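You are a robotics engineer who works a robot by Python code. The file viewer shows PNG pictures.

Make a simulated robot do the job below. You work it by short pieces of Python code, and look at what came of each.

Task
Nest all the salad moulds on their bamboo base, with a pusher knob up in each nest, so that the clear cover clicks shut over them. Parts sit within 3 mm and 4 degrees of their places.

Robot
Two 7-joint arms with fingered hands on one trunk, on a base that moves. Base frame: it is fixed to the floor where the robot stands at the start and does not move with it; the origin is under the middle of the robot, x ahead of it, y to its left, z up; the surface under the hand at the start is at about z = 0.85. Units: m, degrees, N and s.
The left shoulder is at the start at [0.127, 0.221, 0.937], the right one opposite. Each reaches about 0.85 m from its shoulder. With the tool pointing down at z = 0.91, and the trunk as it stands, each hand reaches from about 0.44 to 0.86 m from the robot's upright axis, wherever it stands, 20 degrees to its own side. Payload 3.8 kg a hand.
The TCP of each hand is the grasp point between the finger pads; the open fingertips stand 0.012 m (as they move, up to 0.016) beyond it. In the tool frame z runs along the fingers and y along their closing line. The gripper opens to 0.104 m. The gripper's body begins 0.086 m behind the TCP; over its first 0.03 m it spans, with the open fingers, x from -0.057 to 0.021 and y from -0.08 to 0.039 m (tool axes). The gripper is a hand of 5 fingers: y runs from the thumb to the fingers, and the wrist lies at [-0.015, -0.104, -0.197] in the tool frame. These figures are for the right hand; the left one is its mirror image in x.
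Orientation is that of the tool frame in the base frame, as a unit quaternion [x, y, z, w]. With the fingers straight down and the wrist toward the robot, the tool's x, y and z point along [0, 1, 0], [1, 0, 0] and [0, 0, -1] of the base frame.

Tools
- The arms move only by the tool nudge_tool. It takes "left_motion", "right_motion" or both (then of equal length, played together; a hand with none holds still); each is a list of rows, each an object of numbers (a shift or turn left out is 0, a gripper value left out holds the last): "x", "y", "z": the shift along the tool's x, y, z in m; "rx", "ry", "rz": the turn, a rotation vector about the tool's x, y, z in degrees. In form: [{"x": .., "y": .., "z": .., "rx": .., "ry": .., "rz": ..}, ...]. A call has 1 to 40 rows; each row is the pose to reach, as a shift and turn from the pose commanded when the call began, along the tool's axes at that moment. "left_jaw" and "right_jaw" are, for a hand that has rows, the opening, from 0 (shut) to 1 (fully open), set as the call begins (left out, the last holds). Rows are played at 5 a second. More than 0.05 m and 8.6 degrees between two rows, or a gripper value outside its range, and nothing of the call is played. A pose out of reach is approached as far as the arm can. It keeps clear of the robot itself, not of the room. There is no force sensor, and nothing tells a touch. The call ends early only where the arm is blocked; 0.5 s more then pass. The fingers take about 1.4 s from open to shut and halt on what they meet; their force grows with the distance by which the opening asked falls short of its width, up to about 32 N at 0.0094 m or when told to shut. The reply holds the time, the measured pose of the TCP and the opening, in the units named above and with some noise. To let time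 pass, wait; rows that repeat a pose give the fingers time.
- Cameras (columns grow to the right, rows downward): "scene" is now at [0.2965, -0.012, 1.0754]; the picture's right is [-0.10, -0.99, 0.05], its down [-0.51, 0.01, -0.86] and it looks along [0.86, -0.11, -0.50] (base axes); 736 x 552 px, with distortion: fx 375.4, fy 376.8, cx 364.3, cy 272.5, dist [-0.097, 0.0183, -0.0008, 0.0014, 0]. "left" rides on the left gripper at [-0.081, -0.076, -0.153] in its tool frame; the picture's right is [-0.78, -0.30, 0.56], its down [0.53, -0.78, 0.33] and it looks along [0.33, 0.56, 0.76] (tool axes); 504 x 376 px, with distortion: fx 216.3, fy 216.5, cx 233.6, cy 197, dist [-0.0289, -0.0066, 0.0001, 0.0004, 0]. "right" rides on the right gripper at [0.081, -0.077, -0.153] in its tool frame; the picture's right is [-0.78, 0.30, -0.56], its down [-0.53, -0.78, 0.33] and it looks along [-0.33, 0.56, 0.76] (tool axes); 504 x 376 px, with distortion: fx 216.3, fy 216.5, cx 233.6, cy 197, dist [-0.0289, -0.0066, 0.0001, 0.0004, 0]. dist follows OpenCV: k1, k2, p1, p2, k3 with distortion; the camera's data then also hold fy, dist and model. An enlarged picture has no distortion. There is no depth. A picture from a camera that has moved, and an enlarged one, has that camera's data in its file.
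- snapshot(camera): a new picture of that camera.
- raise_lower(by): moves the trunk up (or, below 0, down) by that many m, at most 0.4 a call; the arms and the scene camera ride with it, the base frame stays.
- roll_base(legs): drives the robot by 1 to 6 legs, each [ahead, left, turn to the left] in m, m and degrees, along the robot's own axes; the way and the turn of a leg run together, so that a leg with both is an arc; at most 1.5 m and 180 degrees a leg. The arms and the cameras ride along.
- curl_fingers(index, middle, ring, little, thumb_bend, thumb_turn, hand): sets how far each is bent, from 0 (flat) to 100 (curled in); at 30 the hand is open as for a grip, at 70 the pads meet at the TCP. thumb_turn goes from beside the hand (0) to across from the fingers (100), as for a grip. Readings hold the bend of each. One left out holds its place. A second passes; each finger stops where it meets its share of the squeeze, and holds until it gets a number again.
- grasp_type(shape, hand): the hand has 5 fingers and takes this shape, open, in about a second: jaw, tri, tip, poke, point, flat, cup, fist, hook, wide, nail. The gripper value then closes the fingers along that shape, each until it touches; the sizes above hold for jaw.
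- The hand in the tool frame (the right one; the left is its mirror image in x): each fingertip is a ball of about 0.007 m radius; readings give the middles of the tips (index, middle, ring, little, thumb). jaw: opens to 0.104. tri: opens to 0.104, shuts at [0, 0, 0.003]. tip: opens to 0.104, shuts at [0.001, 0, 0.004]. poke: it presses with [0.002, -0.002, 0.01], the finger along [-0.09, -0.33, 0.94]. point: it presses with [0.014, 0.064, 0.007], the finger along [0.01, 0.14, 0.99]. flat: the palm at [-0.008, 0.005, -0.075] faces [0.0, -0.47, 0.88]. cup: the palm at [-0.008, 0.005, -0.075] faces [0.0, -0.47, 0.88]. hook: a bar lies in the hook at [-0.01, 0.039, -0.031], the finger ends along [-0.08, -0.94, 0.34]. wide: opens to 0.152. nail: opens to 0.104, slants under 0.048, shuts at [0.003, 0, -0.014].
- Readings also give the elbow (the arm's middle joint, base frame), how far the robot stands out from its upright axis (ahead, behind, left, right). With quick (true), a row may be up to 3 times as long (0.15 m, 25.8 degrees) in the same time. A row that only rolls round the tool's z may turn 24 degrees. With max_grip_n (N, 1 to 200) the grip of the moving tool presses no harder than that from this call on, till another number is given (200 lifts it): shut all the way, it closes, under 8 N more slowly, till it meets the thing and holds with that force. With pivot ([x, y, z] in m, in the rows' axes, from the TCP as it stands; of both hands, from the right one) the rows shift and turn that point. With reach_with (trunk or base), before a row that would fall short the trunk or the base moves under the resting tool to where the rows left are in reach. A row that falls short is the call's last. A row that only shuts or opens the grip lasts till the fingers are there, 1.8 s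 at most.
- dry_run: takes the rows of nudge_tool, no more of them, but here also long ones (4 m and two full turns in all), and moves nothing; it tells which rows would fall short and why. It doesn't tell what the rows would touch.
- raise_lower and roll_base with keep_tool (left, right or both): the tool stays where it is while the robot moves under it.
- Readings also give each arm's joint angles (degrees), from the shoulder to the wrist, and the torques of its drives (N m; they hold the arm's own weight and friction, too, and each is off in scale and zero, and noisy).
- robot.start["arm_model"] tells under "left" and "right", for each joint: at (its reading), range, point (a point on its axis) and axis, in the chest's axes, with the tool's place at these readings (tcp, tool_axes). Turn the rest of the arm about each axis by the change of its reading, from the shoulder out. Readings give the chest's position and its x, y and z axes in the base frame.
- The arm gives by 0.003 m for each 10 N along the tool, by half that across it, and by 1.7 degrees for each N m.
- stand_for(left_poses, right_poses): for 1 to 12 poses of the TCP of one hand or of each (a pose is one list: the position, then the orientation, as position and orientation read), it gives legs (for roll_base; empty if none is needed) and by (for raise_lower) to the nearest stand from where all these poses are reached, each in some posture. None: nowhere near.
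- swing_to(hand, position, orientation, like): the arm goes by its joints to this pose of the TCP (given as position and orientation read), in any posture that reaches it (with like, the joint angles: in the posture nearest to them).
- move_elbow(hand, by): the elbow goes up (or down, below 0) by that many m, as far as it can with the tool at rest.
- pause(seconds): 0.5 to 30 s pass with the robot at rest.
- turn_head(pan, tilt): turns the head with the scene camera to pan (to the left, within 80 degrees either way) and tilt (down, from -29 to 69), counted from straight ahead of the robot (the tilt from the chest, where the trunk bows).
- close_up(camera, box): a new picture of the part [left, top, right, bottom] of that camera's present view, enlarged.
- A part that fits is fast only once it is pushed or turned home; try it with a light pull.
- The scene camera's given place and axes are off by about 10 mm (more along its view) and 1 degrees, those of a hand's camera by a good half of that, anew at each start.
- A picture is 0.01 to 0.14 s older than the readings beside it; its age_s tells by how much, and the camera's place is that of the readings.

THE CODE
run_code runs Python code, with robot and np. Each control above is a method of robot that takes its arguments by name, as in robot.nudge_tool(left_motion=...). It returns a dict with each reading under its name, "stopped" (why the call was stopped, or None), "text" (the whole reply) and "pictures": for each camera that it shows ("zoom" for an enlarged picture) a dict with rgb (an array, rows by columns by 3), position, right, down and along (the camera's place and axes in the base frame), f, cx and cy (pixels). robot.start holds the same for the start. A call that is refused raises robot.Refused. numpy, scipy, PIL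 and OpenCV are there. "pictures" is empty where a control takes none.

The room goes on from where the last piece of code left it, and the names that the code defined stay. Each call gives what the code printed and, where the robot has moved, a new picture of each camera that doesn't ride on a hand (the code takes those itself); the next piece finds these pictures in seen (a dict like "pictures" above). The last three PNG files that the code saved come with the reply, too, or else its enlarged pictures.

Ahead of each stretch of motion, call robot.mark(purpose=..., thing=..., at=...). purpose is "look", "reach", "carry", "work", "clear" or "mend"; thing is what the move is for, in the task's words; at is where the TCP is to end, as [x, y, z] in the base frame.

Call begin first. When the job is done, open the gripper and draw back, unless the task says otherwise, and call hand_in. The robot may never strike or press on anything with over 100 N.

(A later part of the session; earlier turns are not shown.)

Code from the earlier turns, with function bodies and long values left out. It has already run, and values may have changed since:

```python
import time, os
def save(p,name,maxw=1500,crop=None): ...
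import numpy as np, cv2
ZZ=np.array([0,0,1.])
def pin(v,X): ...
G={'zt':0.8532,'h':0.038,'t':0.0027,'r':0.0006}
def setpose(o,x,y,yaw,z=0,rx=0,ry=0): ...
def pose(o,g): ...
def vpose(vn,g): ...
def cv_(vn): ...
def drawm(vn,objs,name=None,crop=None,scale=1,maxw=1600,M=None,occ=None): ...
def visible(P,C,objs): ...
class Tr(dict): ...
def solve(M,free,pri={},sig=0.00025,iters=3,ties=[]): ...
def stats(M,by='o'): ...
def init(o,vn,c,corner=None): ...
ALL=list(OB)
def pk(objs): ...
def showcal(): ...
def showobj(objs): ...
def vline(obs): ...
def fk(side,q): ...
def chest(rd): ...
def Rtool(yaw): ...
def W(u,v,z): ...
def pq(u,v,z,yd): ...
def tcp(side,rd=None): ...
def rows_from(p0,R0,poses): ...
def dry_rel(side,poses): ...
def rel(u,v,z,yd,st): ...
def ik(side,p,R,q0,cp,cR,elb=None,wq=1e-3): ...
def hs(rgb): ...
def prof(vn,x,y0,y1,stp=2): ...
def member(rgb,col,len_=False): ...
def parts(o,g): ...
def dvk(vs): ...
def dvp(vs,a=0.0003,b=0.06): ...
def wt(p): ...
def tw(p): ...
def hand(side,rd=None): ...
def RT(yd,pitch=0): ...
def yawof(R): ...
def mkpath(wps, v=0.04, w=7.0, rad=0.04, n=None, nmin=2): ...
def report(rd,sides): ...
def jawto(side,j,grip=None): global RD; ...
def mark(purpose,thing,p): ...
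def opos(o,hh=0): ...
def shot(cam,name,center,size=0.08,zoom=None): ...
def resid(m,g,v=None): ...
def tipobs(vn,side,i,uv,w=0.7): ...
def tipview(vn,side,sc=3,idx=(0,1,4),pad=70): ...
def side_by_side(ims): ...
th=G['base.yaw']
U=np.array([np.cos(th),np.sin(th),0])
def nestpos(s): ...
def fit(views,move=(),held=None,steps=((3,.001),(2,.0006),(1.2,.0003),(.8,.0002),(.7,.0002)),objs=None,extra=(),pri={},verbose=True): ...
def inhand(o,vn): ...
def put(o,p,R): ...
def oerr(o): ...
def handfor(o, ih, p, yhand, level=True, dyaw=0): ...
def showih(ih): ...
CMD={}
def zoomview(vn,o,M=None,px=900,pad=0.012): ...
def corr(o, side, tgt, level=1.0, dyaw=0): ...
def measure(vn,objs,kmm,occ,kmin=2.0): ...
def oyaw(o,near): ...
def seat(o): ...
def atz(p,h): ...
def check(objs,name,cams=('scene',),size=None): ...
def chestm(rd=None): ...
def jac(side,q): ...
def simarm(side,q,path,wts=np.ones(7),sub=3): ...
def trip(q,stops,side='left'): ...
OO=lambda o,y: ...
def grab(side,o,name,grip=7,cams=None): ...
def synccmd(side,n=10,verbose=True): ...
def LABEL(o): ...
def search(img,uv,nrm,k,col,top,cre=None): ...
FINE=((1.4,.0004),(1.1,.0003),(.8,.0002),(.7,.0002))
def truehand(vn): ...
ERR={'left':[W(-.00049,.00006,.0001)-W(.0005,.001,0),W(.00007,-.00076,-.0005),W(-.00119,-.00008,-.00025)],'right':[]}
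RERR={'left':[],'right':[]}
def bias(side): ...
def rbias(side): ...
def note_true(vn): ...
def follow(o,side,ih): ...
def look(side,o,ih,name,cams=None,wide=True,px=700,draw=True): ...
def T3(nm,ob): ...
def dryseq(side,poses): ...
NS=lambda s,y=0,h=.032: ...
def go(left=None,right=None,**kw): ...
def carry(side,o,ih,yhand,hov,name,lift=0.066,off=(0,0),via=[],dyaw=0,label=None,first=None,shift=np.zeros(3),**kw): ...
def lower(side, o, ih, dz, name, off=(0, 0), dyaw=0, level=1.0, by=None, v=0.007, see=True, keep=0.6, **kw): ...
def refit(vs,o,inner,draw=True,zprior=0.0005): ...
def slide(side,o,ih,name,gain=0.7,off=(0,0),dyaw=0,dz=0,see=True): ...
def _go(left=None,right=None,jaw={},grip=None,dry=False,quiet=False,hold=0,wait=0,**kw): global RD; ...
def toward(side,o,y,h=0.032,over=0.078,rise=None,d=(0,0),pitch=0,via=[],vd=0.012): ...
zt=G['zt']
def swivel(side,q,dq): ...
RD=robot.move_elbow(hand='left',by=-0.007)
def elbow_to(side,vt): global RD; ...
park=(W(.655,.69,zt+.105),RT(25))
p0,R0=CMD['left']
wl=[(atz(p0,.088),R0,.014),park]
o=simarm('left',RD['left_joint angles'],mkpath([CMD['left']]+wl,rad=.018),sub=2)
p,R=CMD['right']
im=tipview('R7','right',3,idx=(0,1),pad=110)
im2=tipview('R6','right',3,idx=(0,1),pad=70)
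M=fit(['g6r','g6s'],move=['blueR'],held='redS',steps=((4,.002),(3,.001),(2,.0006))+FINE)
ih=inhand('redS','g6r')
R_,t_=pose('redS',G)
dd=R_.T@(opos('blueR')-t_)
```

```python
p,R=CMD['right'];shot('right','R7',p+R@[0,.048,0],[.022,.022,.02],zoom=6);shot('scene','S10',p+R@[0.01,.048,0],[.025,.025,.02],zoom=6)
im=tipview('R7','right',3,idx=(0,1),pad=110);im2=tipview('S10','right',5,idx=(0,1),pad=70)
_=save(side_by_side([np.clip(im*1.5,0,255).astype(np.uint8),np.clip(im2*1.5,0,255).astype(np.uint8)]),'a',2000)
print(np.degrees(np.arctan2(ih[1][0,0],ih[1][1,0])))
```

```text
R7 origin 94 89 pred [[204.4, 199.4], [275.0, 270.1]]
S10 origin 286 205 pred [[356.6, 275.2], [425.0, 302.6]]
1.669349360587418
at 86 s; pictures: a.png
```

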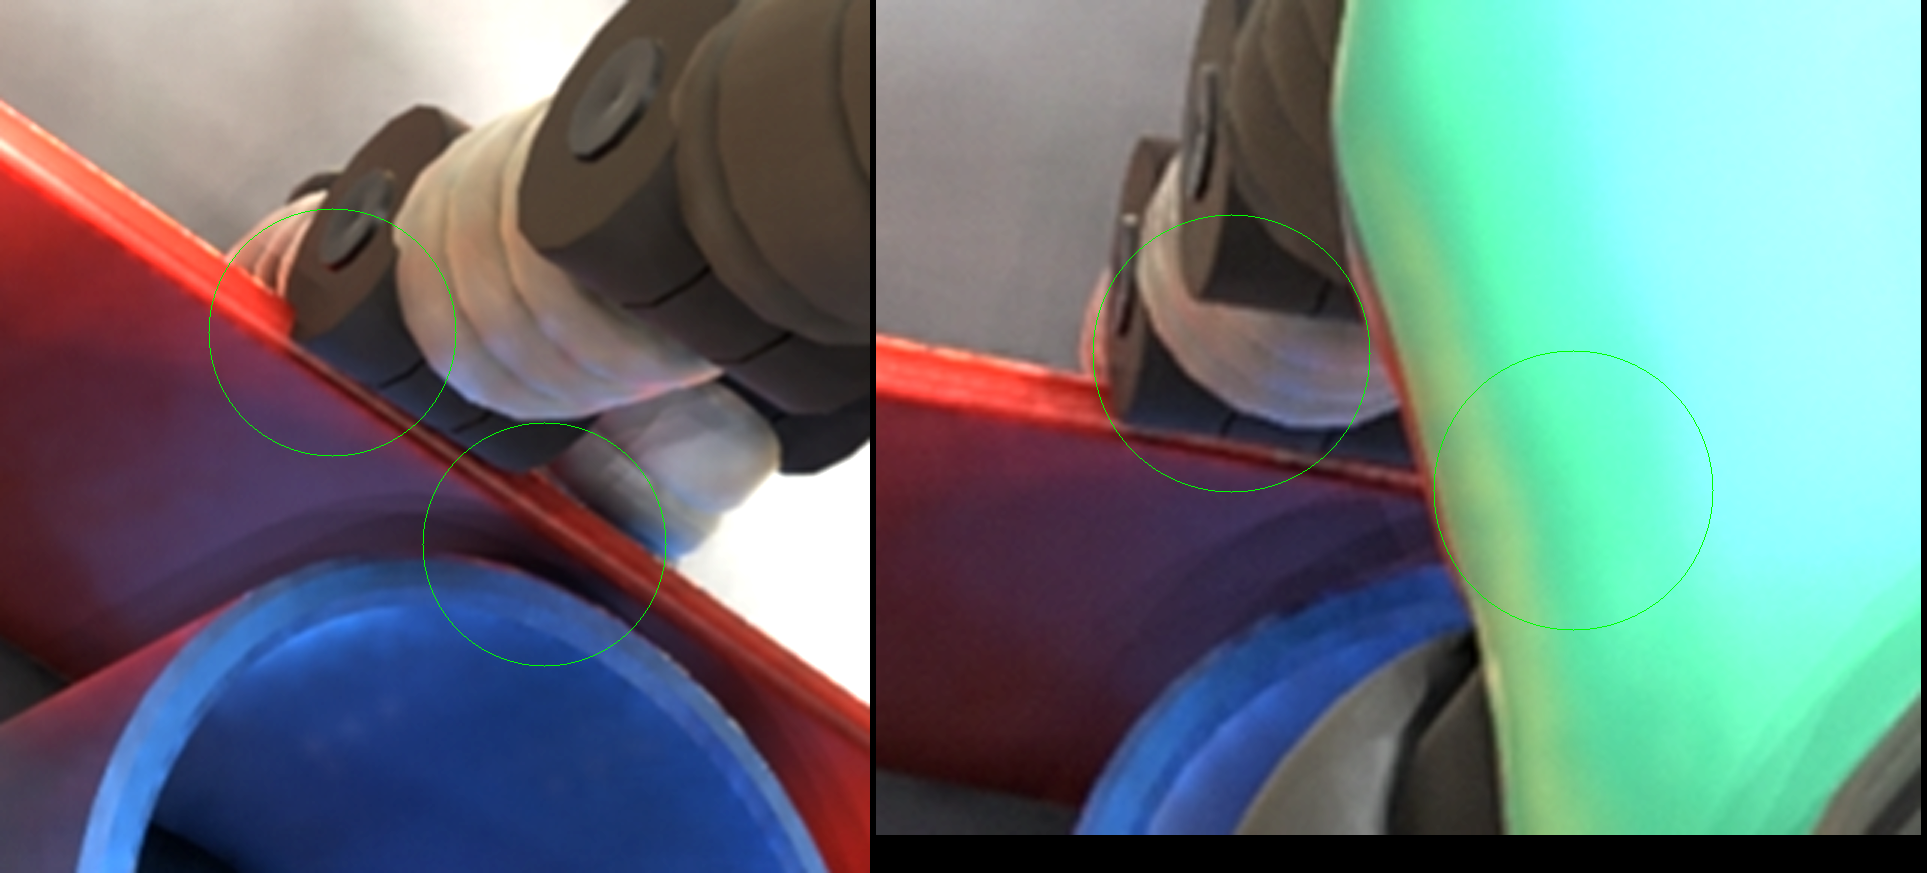

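```python
def carry(side,o,ih,yhand,hov,name,lift=0.066,off=(0,0),via=[],dyaw=0,label=None,first=None,shift=np.zeros(3),other=None,ojaw=None,vup=0.04,**kw):
    tgt=nestpos(o[-1])+W(off[0],off[1],0);pf,Rf=handfor(o,ih,tgt,yhand,level=True,dyaw=dyaw);pf=pf-bias(side);Rf=rbias(side).T@Rf;p0,R0=CMD[side]
    mark('carry',label or LABEL(o),pf);zb=pose(o,G)[1][2]-G['zt'];up=lift-zb
    top=max(min(lift,.075),G['bH']+hov+0.014)
    wps=(first or [])+[(p0+ZZ*up+shift,R0,vup)]+via+[(pf+ZZ*(top-G['bH']),Rf),(pf+ZZ*hov,Rf,0.006)]
    rad=[0.003]*len(first or [])+[0.018]+[0.04]*len(via)+[0.009]
    a={side:wps};os_='left' if side=='right' else 'right';ex={}
    if other is not None:
        a[os_]=other;ex=dict(jaw={os_:ojaw},wait=2) if ojaw is not None else {}
    go(**a,rad=rad+[.02]*3,**ex)
    return look(side,o,ih,name,**kw)
p0,R0=CMD['right'];sh=W(.004,-.001,0)
ih=carry('right','redS',ih,0,0.047,'h6',lift=.070,first=[(p0+sh+ZZ*.008,R0,.006)],shift=sh,vup=.018,other=wl,ojaw=.89)
```

```text
t 90.9 stopped: None
left uv [0.6563 0.6909 0.9564] h 104.7 yaw 24.77 tilt [0. 0.] w 0.0927 elbow [0.258 0.68  1.012] q [18.0, 25.0, 2.2, 105.5, 9.3, -87.6, 26.2]
right uv [0.4918 0.4679 0.948 ] h 96.3 yaw -1.90 tilt [0.57 0.02] w 0.0915 elbow [0.437 0.138 1.202] q [82.6, 0.4, -101.9, 103.6, -138.5, 92.5, -71.7]
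  rows 17 meas-cmd mm [ 1.28  0.89 -0.29] deg [ 0.    0.   -0.23] tq [10.32, 5.29, 3.61, 6.5, -0.36, 0.85, 0.06]
  rows 17 meas-cmd mm [-0.02 -0.57  0.32] deg [-0.   -0.06 -0.26] tq [13.43, -0.51, 8.93, 0.09, -0.69, 0.02, -0.04]
pred redS: du 0.00 dv -0.00 dz 47.00 yaw 0.00 tilt 0.00 0.00
  h6r {'redS': (97, 0.05), 'base': (411, 0.06)} dv [-1.23  0.21  0.78] [-0.02  0.1   0.01]
  h6s {'redS': (65, 0.12), 'base': (439, 0.03)} dv [0.09 0.04 0.11] [0.02 0.   0.02]
  sd {'x': 0.12, 'y': 0.12, 'z': 0.22, 'rx': 0.16, 'ry': 0.15, 'yaw': 0.12}
  in hand mm [-3.06 -2.8  32.4 ] tilt [1.6  0.58]
  true-cmd [ 0.11  0.19 -1.46] [-0.03 -0.07 -0.18] bias [ 0.51  0.56 -0.72]
SEEN redS: du -0.13 dv -1.80 dz 45.71 yaw -0.18 tilt 0.05 1.59
at 91 s; pictures: scene, a.png
```

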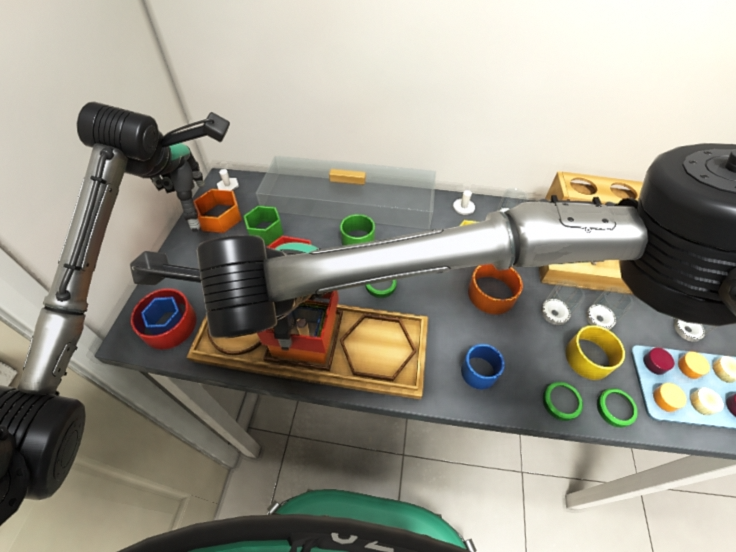

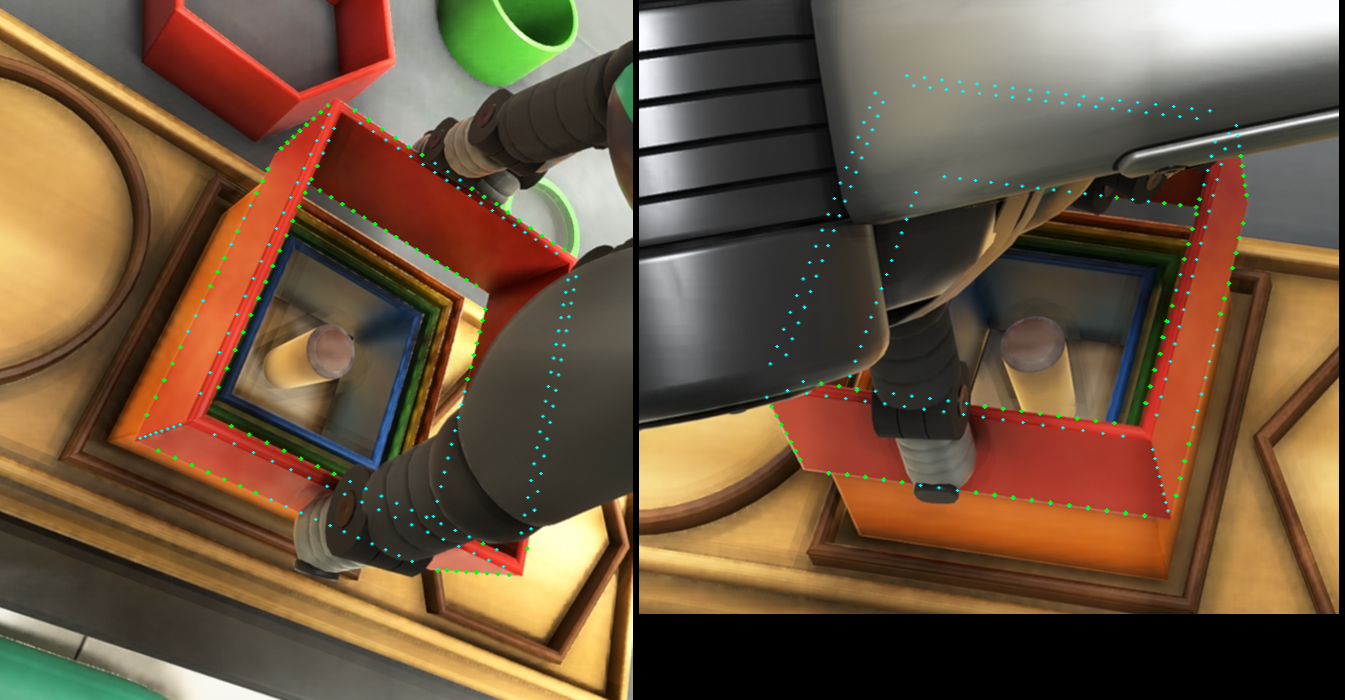

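```python
ih=lower('right','redS',ih,0.0100,'i6',by=.043,keep=.5,level=1.0,v=.008)
```

```text
t 93.0 stopped: None
right uv [0.492  0.4692 0.9098] h 58.1 yaw -1.59 tilt [0.4  1.39] w 0.0922 elbow [0.433 0.136 1.188] q [79.8, 0.3, -105.5, 101.3, -142.0, 88.0, -69.8]
  rows 8 meas-cmd mm [ 0.31  0.03 -1.87] deg [-0.22  0.15 -0.11] tq [12.35, -1.83, 8.22, 0.96, -0.8, 0.2, 0.04]
pred redS: du 0.17 dv 0.10 dz 10.37 yaw 0.04 tilt 0.07 0.07
  i6r {'redS': (89, 0.07), 'base': (365, 0.05)} dv [0.13 0.12 0.67] [-0.    0.17  0.13]
  i6s {'redS': (50, 0.04), 'base': (391, 0.05)} dv [-0.12 -0.   -0.03] [0.01 0.02 0.  ]
  sd {'x': 0.13, 'y': 0.13, 'z': 0.23, 'rx': 0.19, 'ry': 0.19, 'yaw': 0.12}
  in hand mm [-3.37 -2.41 32.63] tilt [1.9  0.88]
  true-cmd [ 1.39  1.12 -1.06] [-0.21  0.19 -0.08] bias [ 0.52  0.67 -0.7 ]
SEEN redS: du 1.33 dv 0.28 dz 9.81 yaw 0.48 tilt 0.56 0.47
at 93 s; pictures: scene, a.png
```

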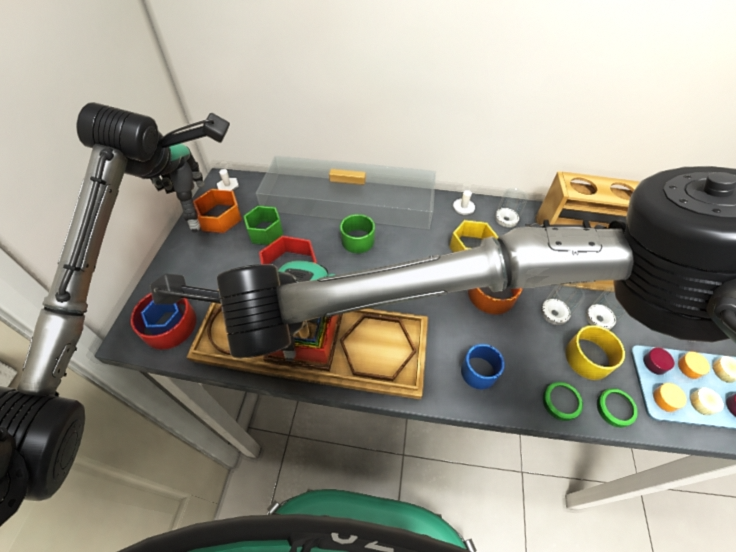

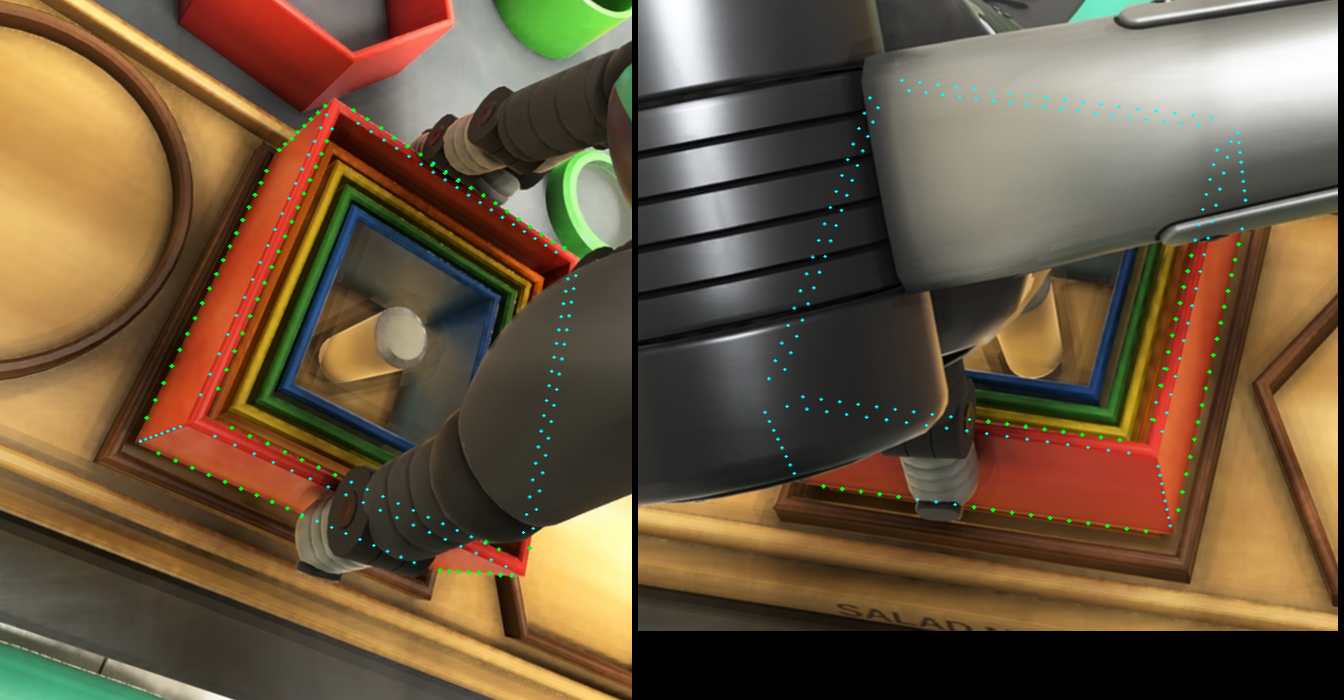

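```python
ih=lower('right','redS',ih,0.0002,'j6',by=.0088,keep=.55,level=.8,v=.003)
M=refit(['j6r','j6s'],'redS',['orangeS','yellowS','greenS'])
```

```text
t 94.4 stopped: None
right uv [0.4901 0.4673 0.9035] h 51.8 yaw -2.17 tilt [0.87 2.05] w 0.0928 elbow [0.432 0.133 1.182] q [79.2, 0.5, -106.5, 101.7, -143.6, 87.7, -68.1]
  rows 5 meas-cmd mm [-0.43 -1.54  1.59] deg [ 0.07  0.16 -0.21] tq [10.46, -1.58, 6.84, 0.94, -0.56, -0.39, 0.1]
pred redS: du -0.39 dv -0.21 dz 0.37 yaw -0.05 tilt -0.08 0.04
  j6r {'redS': (62, 0.05), 'base': (340, 0.07)} dv [ 0.02 -0.33 -0.33] [0.13 0.09 0.06]
  j6s {'redS': (20, 0.06), 'base': (269, 0.04)} dv [-0.08  0.04 -0.07] [ 0.02  0.02 -0.  ]
  sd {'x': 0.18, 'y': 0.23, 'z': 0.26, 'rx': 0.26, 'ry': 0.21, 'yaw': 0.15}
  in hand mm [-1.92 -1.78 32.72] tilt [0.25 0.95]
  true-cmd [-0.29 -0.14  0.62] [ 0.1   0.12 -0.04] bias [ 0.45  0.46 -0.43]
SEEN redS: du -0.58 dv 0.56 dz 1.65 yaw -0.21 tilt 0.06 -1.86
  j6r {'redS': (72, 0.19), 'yellowS': (18, 0.03), 'greenS': (51, 0.07), 'orangeS': (21, 0.05), 'base': (338, 0.07)} dv [ 0.07 -0.37 -0.32] [0.12 0.08 0.06]
  j6s {'redS': (17, 0.05), 'yellowS': (12, 0.08), 'greenS': (13, 0.13), 'orangeS': (16, 0.04), 'base': (266, 0.03)} dv [ 0.07 -0.02 -0.03] [0.02 0.01 0.  ]
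  sd {'x': 0.19, 'y': 0.27, 'z': 0.27, 'rx': 0.28, 'ry': 0.21, 'yaw': 0.19}
orangeS: du 0.32 dv 0.43 dz 0.00 yaw -0.07 tilt 0.00 0.00
yellowS: du 0.75 dv 1.12 dz 0.00 yaw 0.02 tilt 0.00 0.00
greenS: du 0.39 dv -0.61 dz 0.00 yaw 0.15 tilt 0.00 0.00
redS: du 0.09 dv -1.42 dz 0.27 yaw -0.63 tilt -0.17 -0.03
at 95 s; pictures: scene, a.png
```

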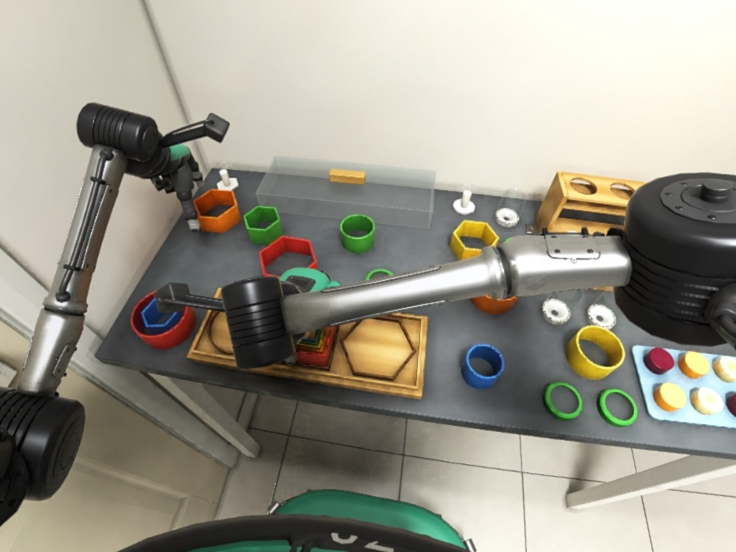

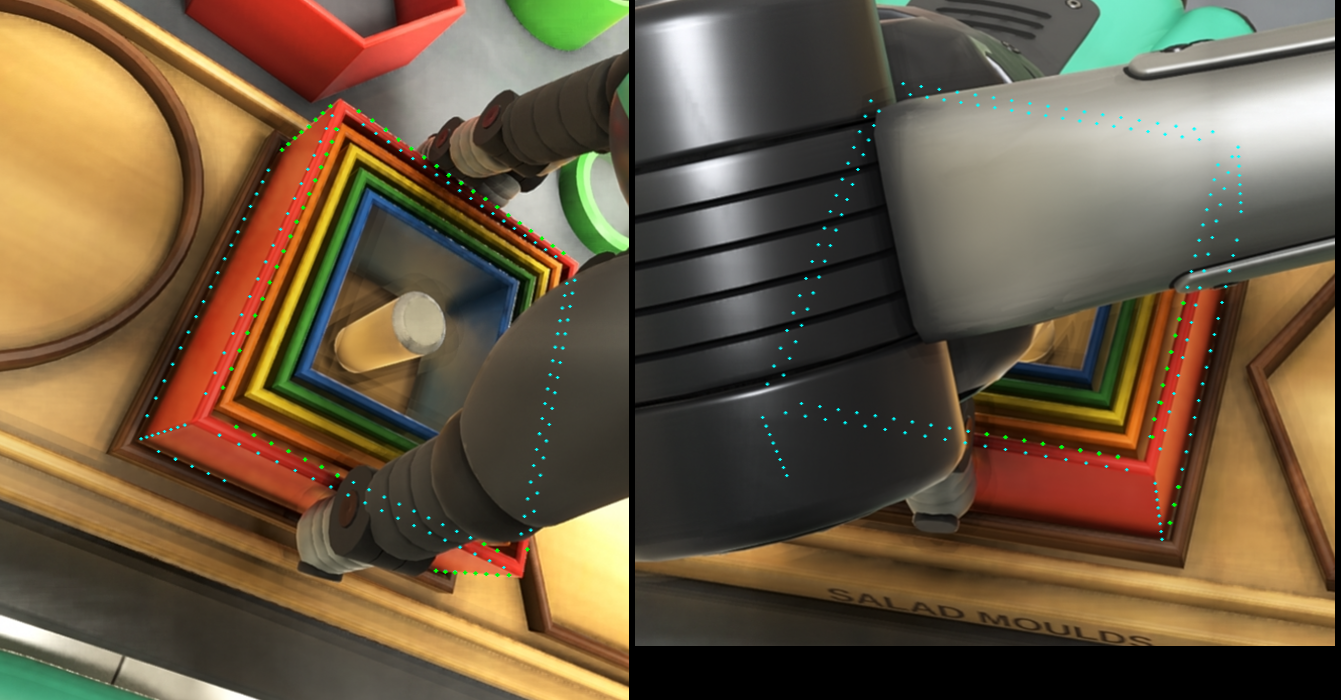

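```python
ERR['right'].pop();RERR['right'].pop()
seat('redS');p0,R0=CMD['right']
mark('clear',LABEL('redS'),W(.54,.39,zt+.10))
go(right=[(atz(p0,.092),R0,.014),(W(.56,.36,zt+.10),RT(0))],jaw={'right':1.0},wait=2,rad=.02)
SQ=['redS','orangeS','yellowS','greenS','blueS']
shot('scene','c5s',nestpos('S')+ZZ*.02,[.07,.12,.025]);shot('right','c5r',nestpos('S')+ZZ*.02,[.07,.08,.025])
M=fit(['c5s','c5r'],move=SQ,held='redS',steps=((2,.0006),)+FINE)
for o in SQ: print(oerr(o))
_=save(side_by_side([zoomview('c5s','redS',M,900,pad=.02),drawm('c5r',ALL)]),'a',2000)
```

```text
t 101.9 stopped: None
right uv [0.5605 0.3586 0.9512] h 99.5 yaw 0.07 tilt [-0.16 -0.03] w 0.1024 elbow [0.426 0.026 1.227] q [87.1, 22.2, -103.4, 111.5, -138.0, 80.2, -82.4]
  rows 9 meas-cmd mm [ 0.51 -1.45 -0.49] deg [-0.03  0.16  0.07] tq [14.83, 0.11, 8.66, 0.26, -0.72, 0.06, 0.0]
  c5s {'redS': (85, 0.05), 'yellowS': (58, 0.02), 'greenS': (61, 0.07), 'blueS': (79, 0.05), 'orangeS': (69, 0.02), 'base': (572, 0.03)} dv [-0.09  0.5   0.21] [ 0.06  0.01 -0.  ]
  c5r {'redS': (52, 0.04), 'yellowS': (56, 0.03), 'greenS': (40, 0.08), 'blueS': (65, 0.12), 'orangeS': (25, 0.02), 'base': (254, 0.03)} dv [-0.77 -0.16  1.07] [ 0.05 -0.02  0.04]
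  sd {'x': 0.16, 'y': 0.15, 'z': 0.2, 'rx': 0.25, 'ry': 0.21, 'yaw': 0.12}
redS: du -1.06 dv -0.11 dz 0.41 yaw -0.15 tilt -0.04 -0.25
orangeS: du 0.12 dv 0.52 dz 0.00 yaw -0.02 tilt 0.00 0.00
yellowS: du 0.61 dv -0.00 dz 0.00 yaw 0.07 tilt 0.00 0.00
greenS: du 0.13 dv -0.44 dz 0.00 yaw 0.10 tilt 0.00 0.00
blueS: du 0.22 dv 0.32 dz 0.00 yaw 0.21 tilt 0.00 0.00
at 102 s; pictures: scene, a.png
```

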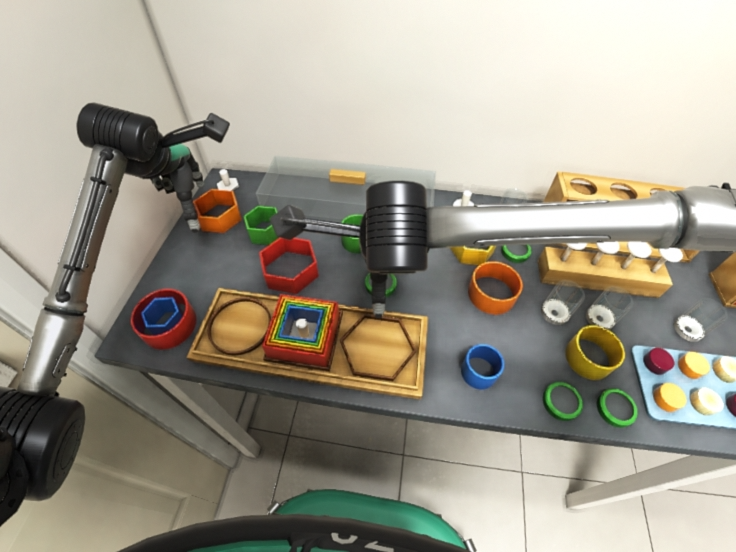

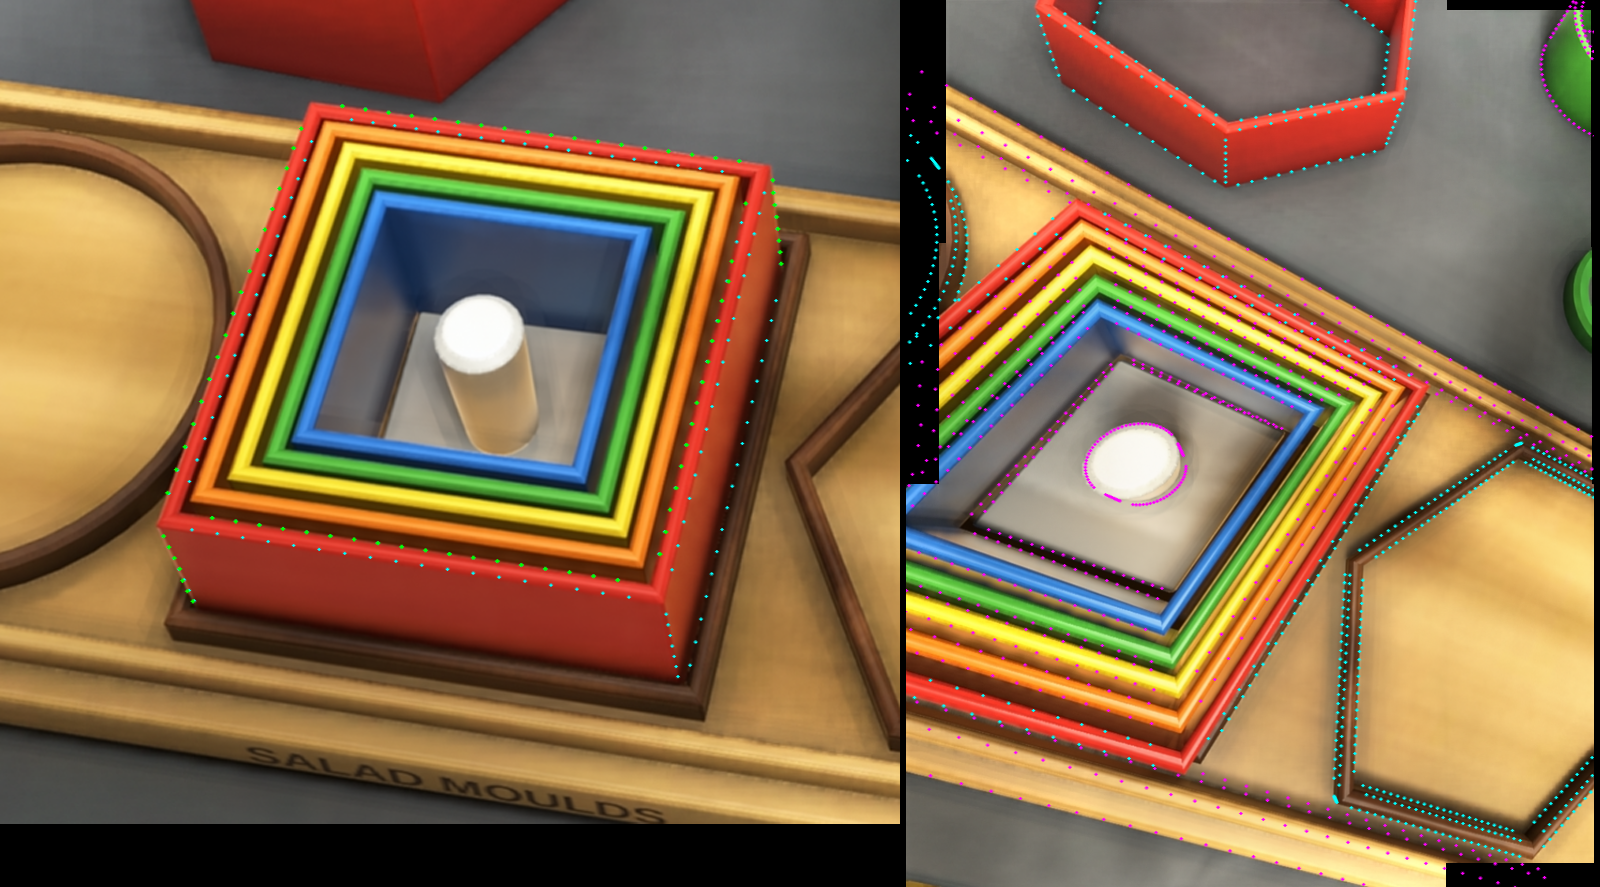

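```python
seat('redS')
mark('reach',LABEL('pushR'),opos('pushR',.032))
wp=toward('right','pushR',0,h=.0315,over=.07,pitch=5,vd=.008);wp[0]=(wp[0][0]+W(-.008,0,0),wp[0][1])
go(right=wp,jaw={'right':.27},rad=.018)
print(RD['stands out'])
shot('right','R8',opos('pushR',0.02),[.08,.08,.03]);shot('scene','S11',opos('pushR',0.03),[.06,.08,.04])
M=fit(['R8','S11'],move=['pushR'],steps=((3,.001),(2,.0006))+FINE);p,R=truehand('R8');print('knob in tool',R.T@(opos('pushR',.028)-p)*1000);note_true('R8')
_=save(side_by_side([drawm('R8',ALL),drawm('S11',ALL)]),'a',2000)
```

```text
t 105.6 stopped: None
right uv [0.8287 0.2268 0.8848] h 33.1 yaw 0.12 tilt [5.24 0.22] w 0.0289 elbow [0.432 0.071 1.184] q [79.0, 12.9, -102.4, 44.9, -123.8, 37.8, -125.7]
  rows 16 meas-cmd mm [-0.01 -0.3   0.91] deg [ 0.04 -0.25  0.02] tq [19.53, -0.52, 5.78, -1.59, -0.57, -0.76, 0.01]
[0.756, 0.39, 0.43, 0.361]
  R8 {'pushR': (85, 0.08)} dv [ 0.61  0.22 -0.21] [-0.01  0.01 -0.06]
  S11 {'pushR': (61, 0.05)} dv [ 0.06 -0.08 -0.03] [-0.02 -0.01 -0.03]
knob in tool [ 0.3942 -0.5968  4.0186]
  true-cmd [ 0.3   0.52 -0.14] [ 0.01 -0.13  0.01] bias [ 0.55  0.57 -0.56]
at 106 s; pictures: scene, a.png
```

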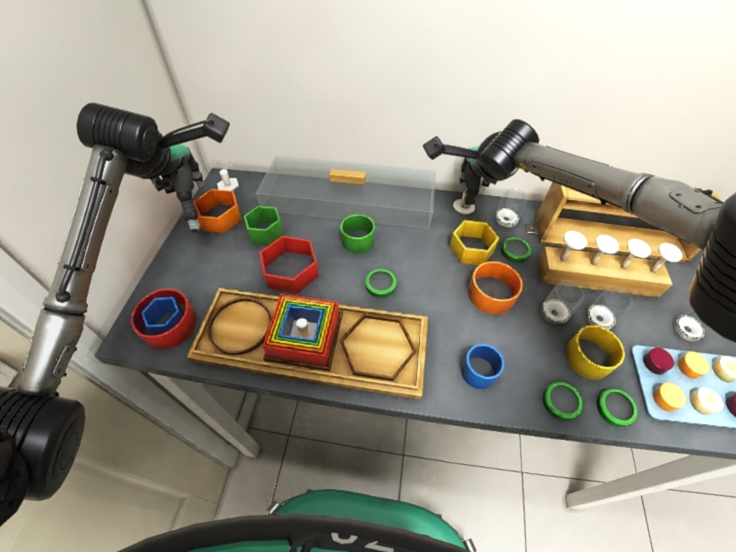

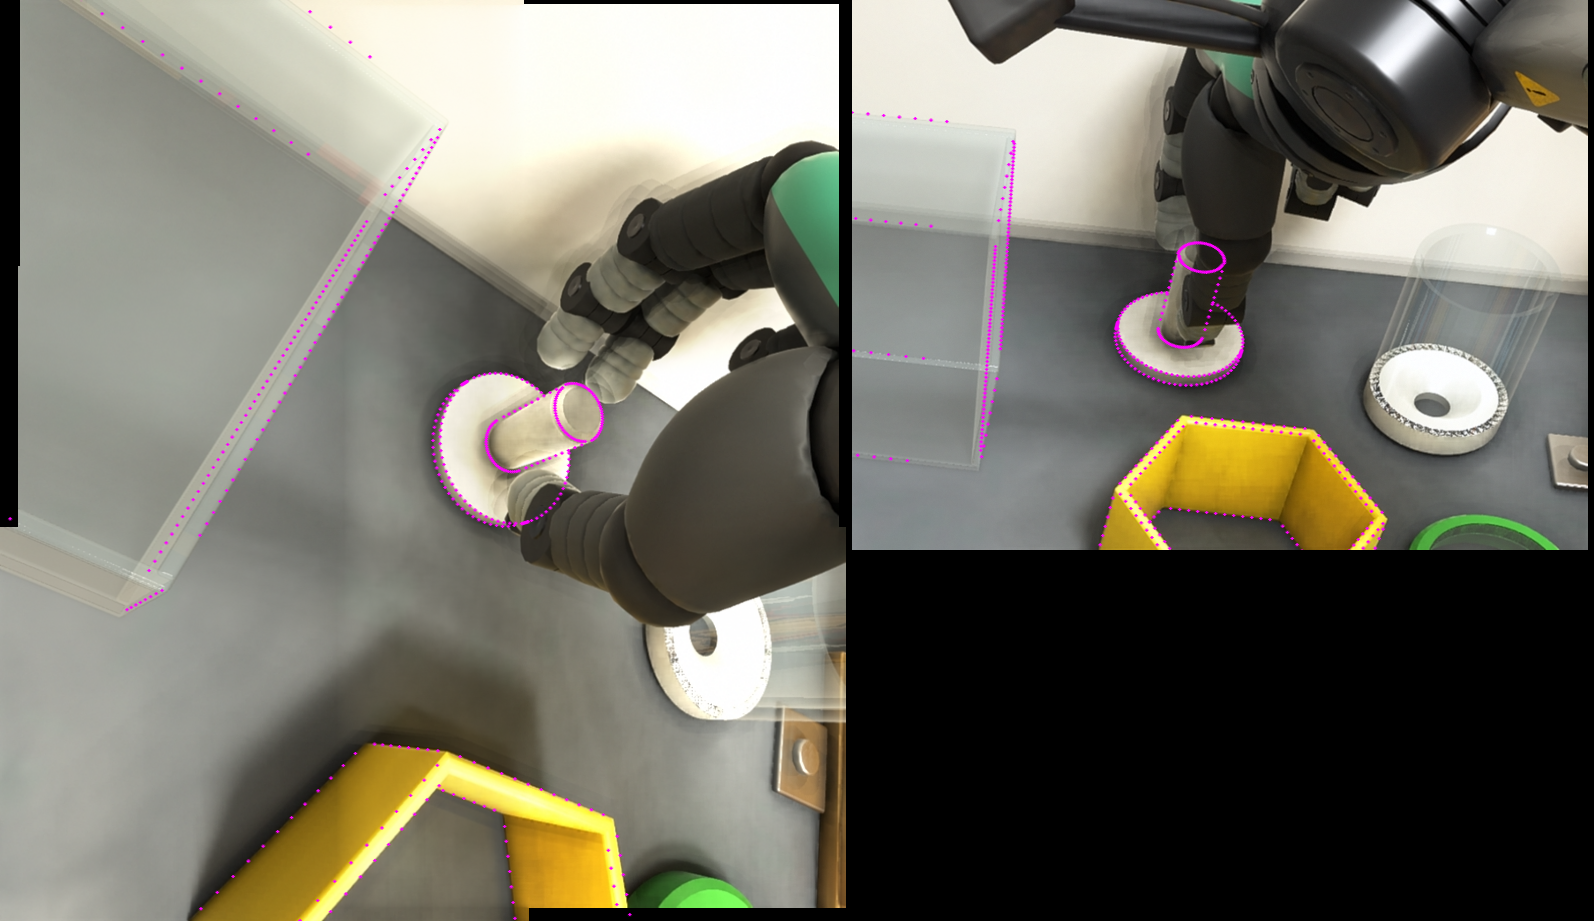

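```python
G['a.pushR']=G['a.pushH']=G['a.pushS']=0.02145
ih=grab('right','pushR','g7',grip=6);os.replace('a.png','b.png')
assert np.linalg.norm(ih[0][:2])<.007 and abs(ih[0][2]-.032)<.004
ih=carry('right','pushR',ih,RT(55,5),0.008,'h7',lift=.070,shift=W(-.012,0,0))
```

```text
t 107.3 stopped: None
right uv [0.8295 0.2276 0.8838] h 32.1 yaw 0.06 tilt [4.82 0.21] w 0.0097 elbow [0.429 0.075 1.185] q [79.0, 12.8, -102.3, 44.6, -123.4, 37.8, -126.1]
  tips [[0.008, 0.0114, 0.0042], [-0.0082, 0.0088, 0.0044], [0.0012, -0.0138, 0.002]] [67.0, 69.0, 98.0, 99.0, 65.0, 100.0]
  g7r {'pushR': (58, 0.09)} dv [-0.37  0.06  0.14] [-0.01 -0.02 -0.01]
  g7s {'pushR': (56, 0.05)} dv [ 0.12 -0.08  0.04] [-0.01 -0.01 -0.04]
  sd {'x': 0.34, 'y': 0.31, 'z': 0.44, 'rx': 0.6, 'ry': 0.48}
  in hand mm [ 0.18 -3.71 31.42] tilt [0.96 4.08]
pushR [ 0.8528 -0.1035  0.8519] [0.8281 0.2283] 22.33
pushR: du 338.51 dv -342.15 dz -16.18 yaw 0.00 tilt -0.86 0.68
t 112.8 stopped: None
right uv [0.4913 0.5707 0.9084] h 56.7 yaw 55.17 tilt [1.6  4.09] w 0.0092 elbow [0.43  0.146 1.177] q [77.9, -1.3, -103.9, 89.8, -137.9, 46.9, -124.8]
  rows 25 meas-cmd mm [ 0.81 -0.03  0.16] deg [ 0.05 -0.06  0.13] tq [13.56, -2.45, 8.2, 0.59, -0.59, -0.71, 0.01]
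pred pushR: du 0.00 dv 0.00 dz 8.00 yaw 0.00 tilt 0.00 0.00
  h7r {'pushR': (51, 0.07), 'base': (297, 0.05)} dv [-1.02 -0.03 -0.38] [-0.03  0.02  0.17]
  h7s {'pushR': (48, 0.04), 'base': (243, 0.05)} dv [0.02 0.19 0.15] [0.01 0.01 0.04]
  sd {'x': 0.42, 'y': 0.23, 'z': 0.78, 'rx': 0.66, 'ry': 1.06}
  in hand mm [-0.37 -3.89 31.87] tilt [1.15 4.87]
  true-cmd [ 0.38  1.66 -0.99] [ 0.08 -0.01  0.1 ] bias [ 0.43  0.84 -0.79]
SEEN pushR: du 0.21 dv 0.78 dz 7.09 yaw 0.00 tilt 0.29 0.54
at 113 s; pictures: scene, b.png, a.png
```

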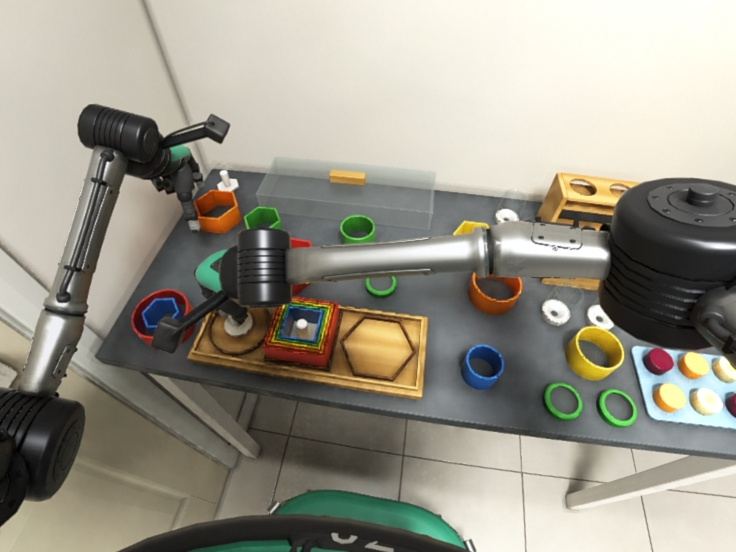

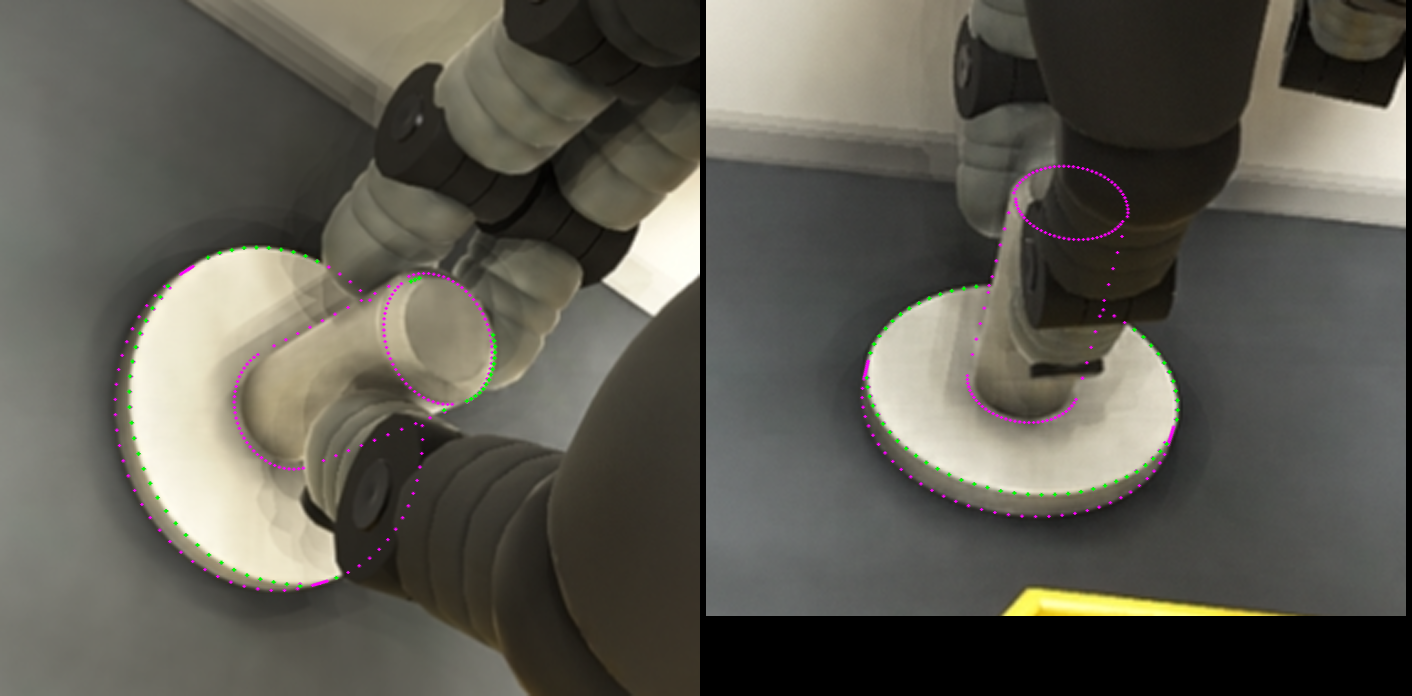

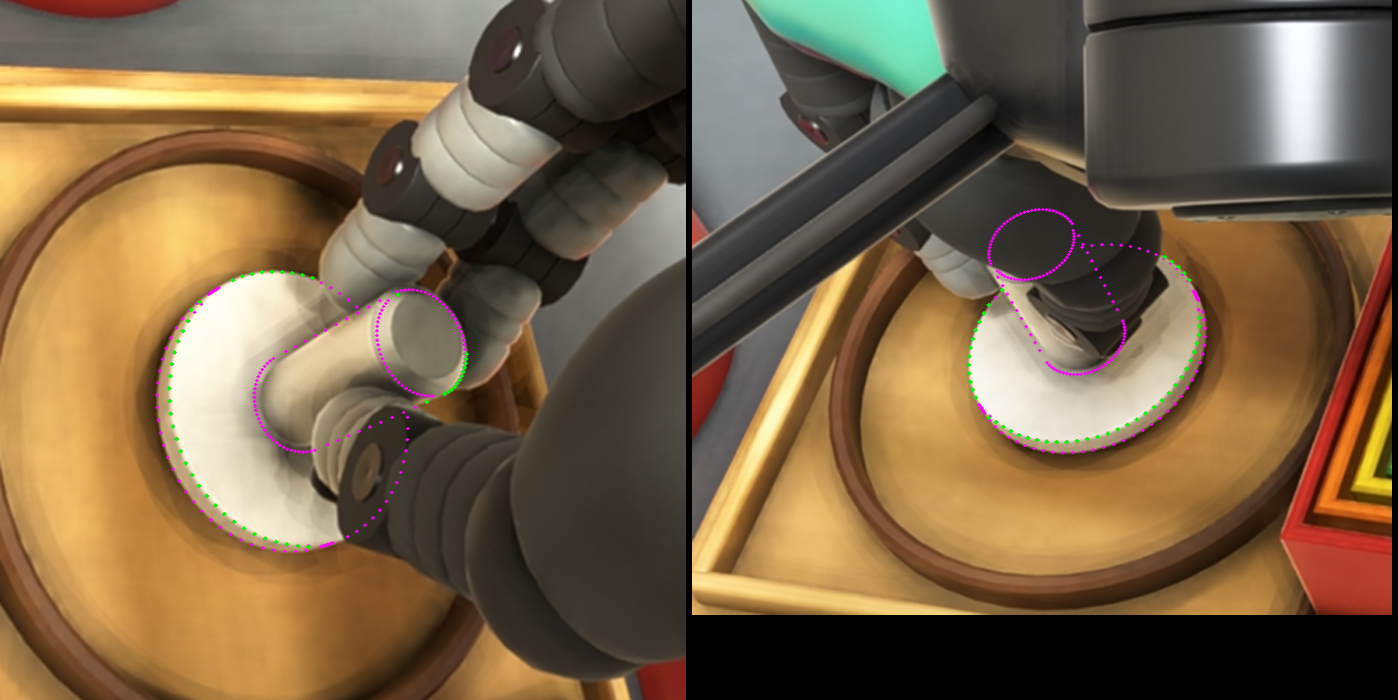

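```python
ih=lower('right','pushR',ih,0.0002,'i7',by=.004,keep=.5,level=0,v=.003)
M=refit(['i7r','i7s'],'pushR',[])
```

```text
t 114.0 stopped: None
right uv [0.4915 0.5712 0.9012] h 49.5 yaw 55.11 tilt [1.61 4.2 ] w 0.0092 elbow [0.429 0.145 1.178] q [77.4, -1.3, -104.4, 89.3, -138.7, 46.4, -124.5]
  rows 4 meas-cmd mm [ 1.25  0.86 -0.05] deg [ 0.16 -0.07  0.07] tq [13.07, -2.49, 8.78, 0.61, -0.5, -0.67, 0.06]
pred pushR: du 0.02 dv -0.50 dz 0.31 yaw 0.00 tilt 0.29 0.70
  i7r {'pushR': (50, 0.05), 'base': (290, 0.05)} dv [ 0.13 -0.24 -0.47] [ 0.02  0.01 -0.01]
  i7s {'pushR': (47, 0.04), 'base': (224, 0.07)} dv [-0.06  0.17  0.17] [0.01 0.02 0.05]
  sd {'x': 0.43, 'y': 0.21, 'z': 0.79, 'rx': 0.64, 'ry': 1.11}
  in hand mm [-0.42 -3.92 31.72] tilt [1.39 4.82]
  true-cmd [ 0.32  1.52 -0.54] [ 0.13 -0.03  0.08] bias [ 0.27  1.12 -0.8 ]
SEEN pushR: du -0.06 dv 0.25 dz 0.70 yaw 0.00 tilt 0.04 0.58
  i7r {'pushR': (52, 0.1), 'base': (291, 0.06)} dv [ 0.12 -0.25 -0.46] [ 0.02  0.01 -0.01]
  i7s {'pushR': (48, 0.08), 'base': (226, 0.07)} dv [-0.06  0.16  0.16] [0.01 0.02 0.05]
  sd {'x': 0.26, 'y': 0.13, 'z': 0.38, 'rx': 0.29, 'ry': 0.33}
pushR: du 0.22 dv 0.49 dz 0.13 yaw 0.00 tilt 0.02 0.08
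at 114 s; pictures: scene, a.png
```

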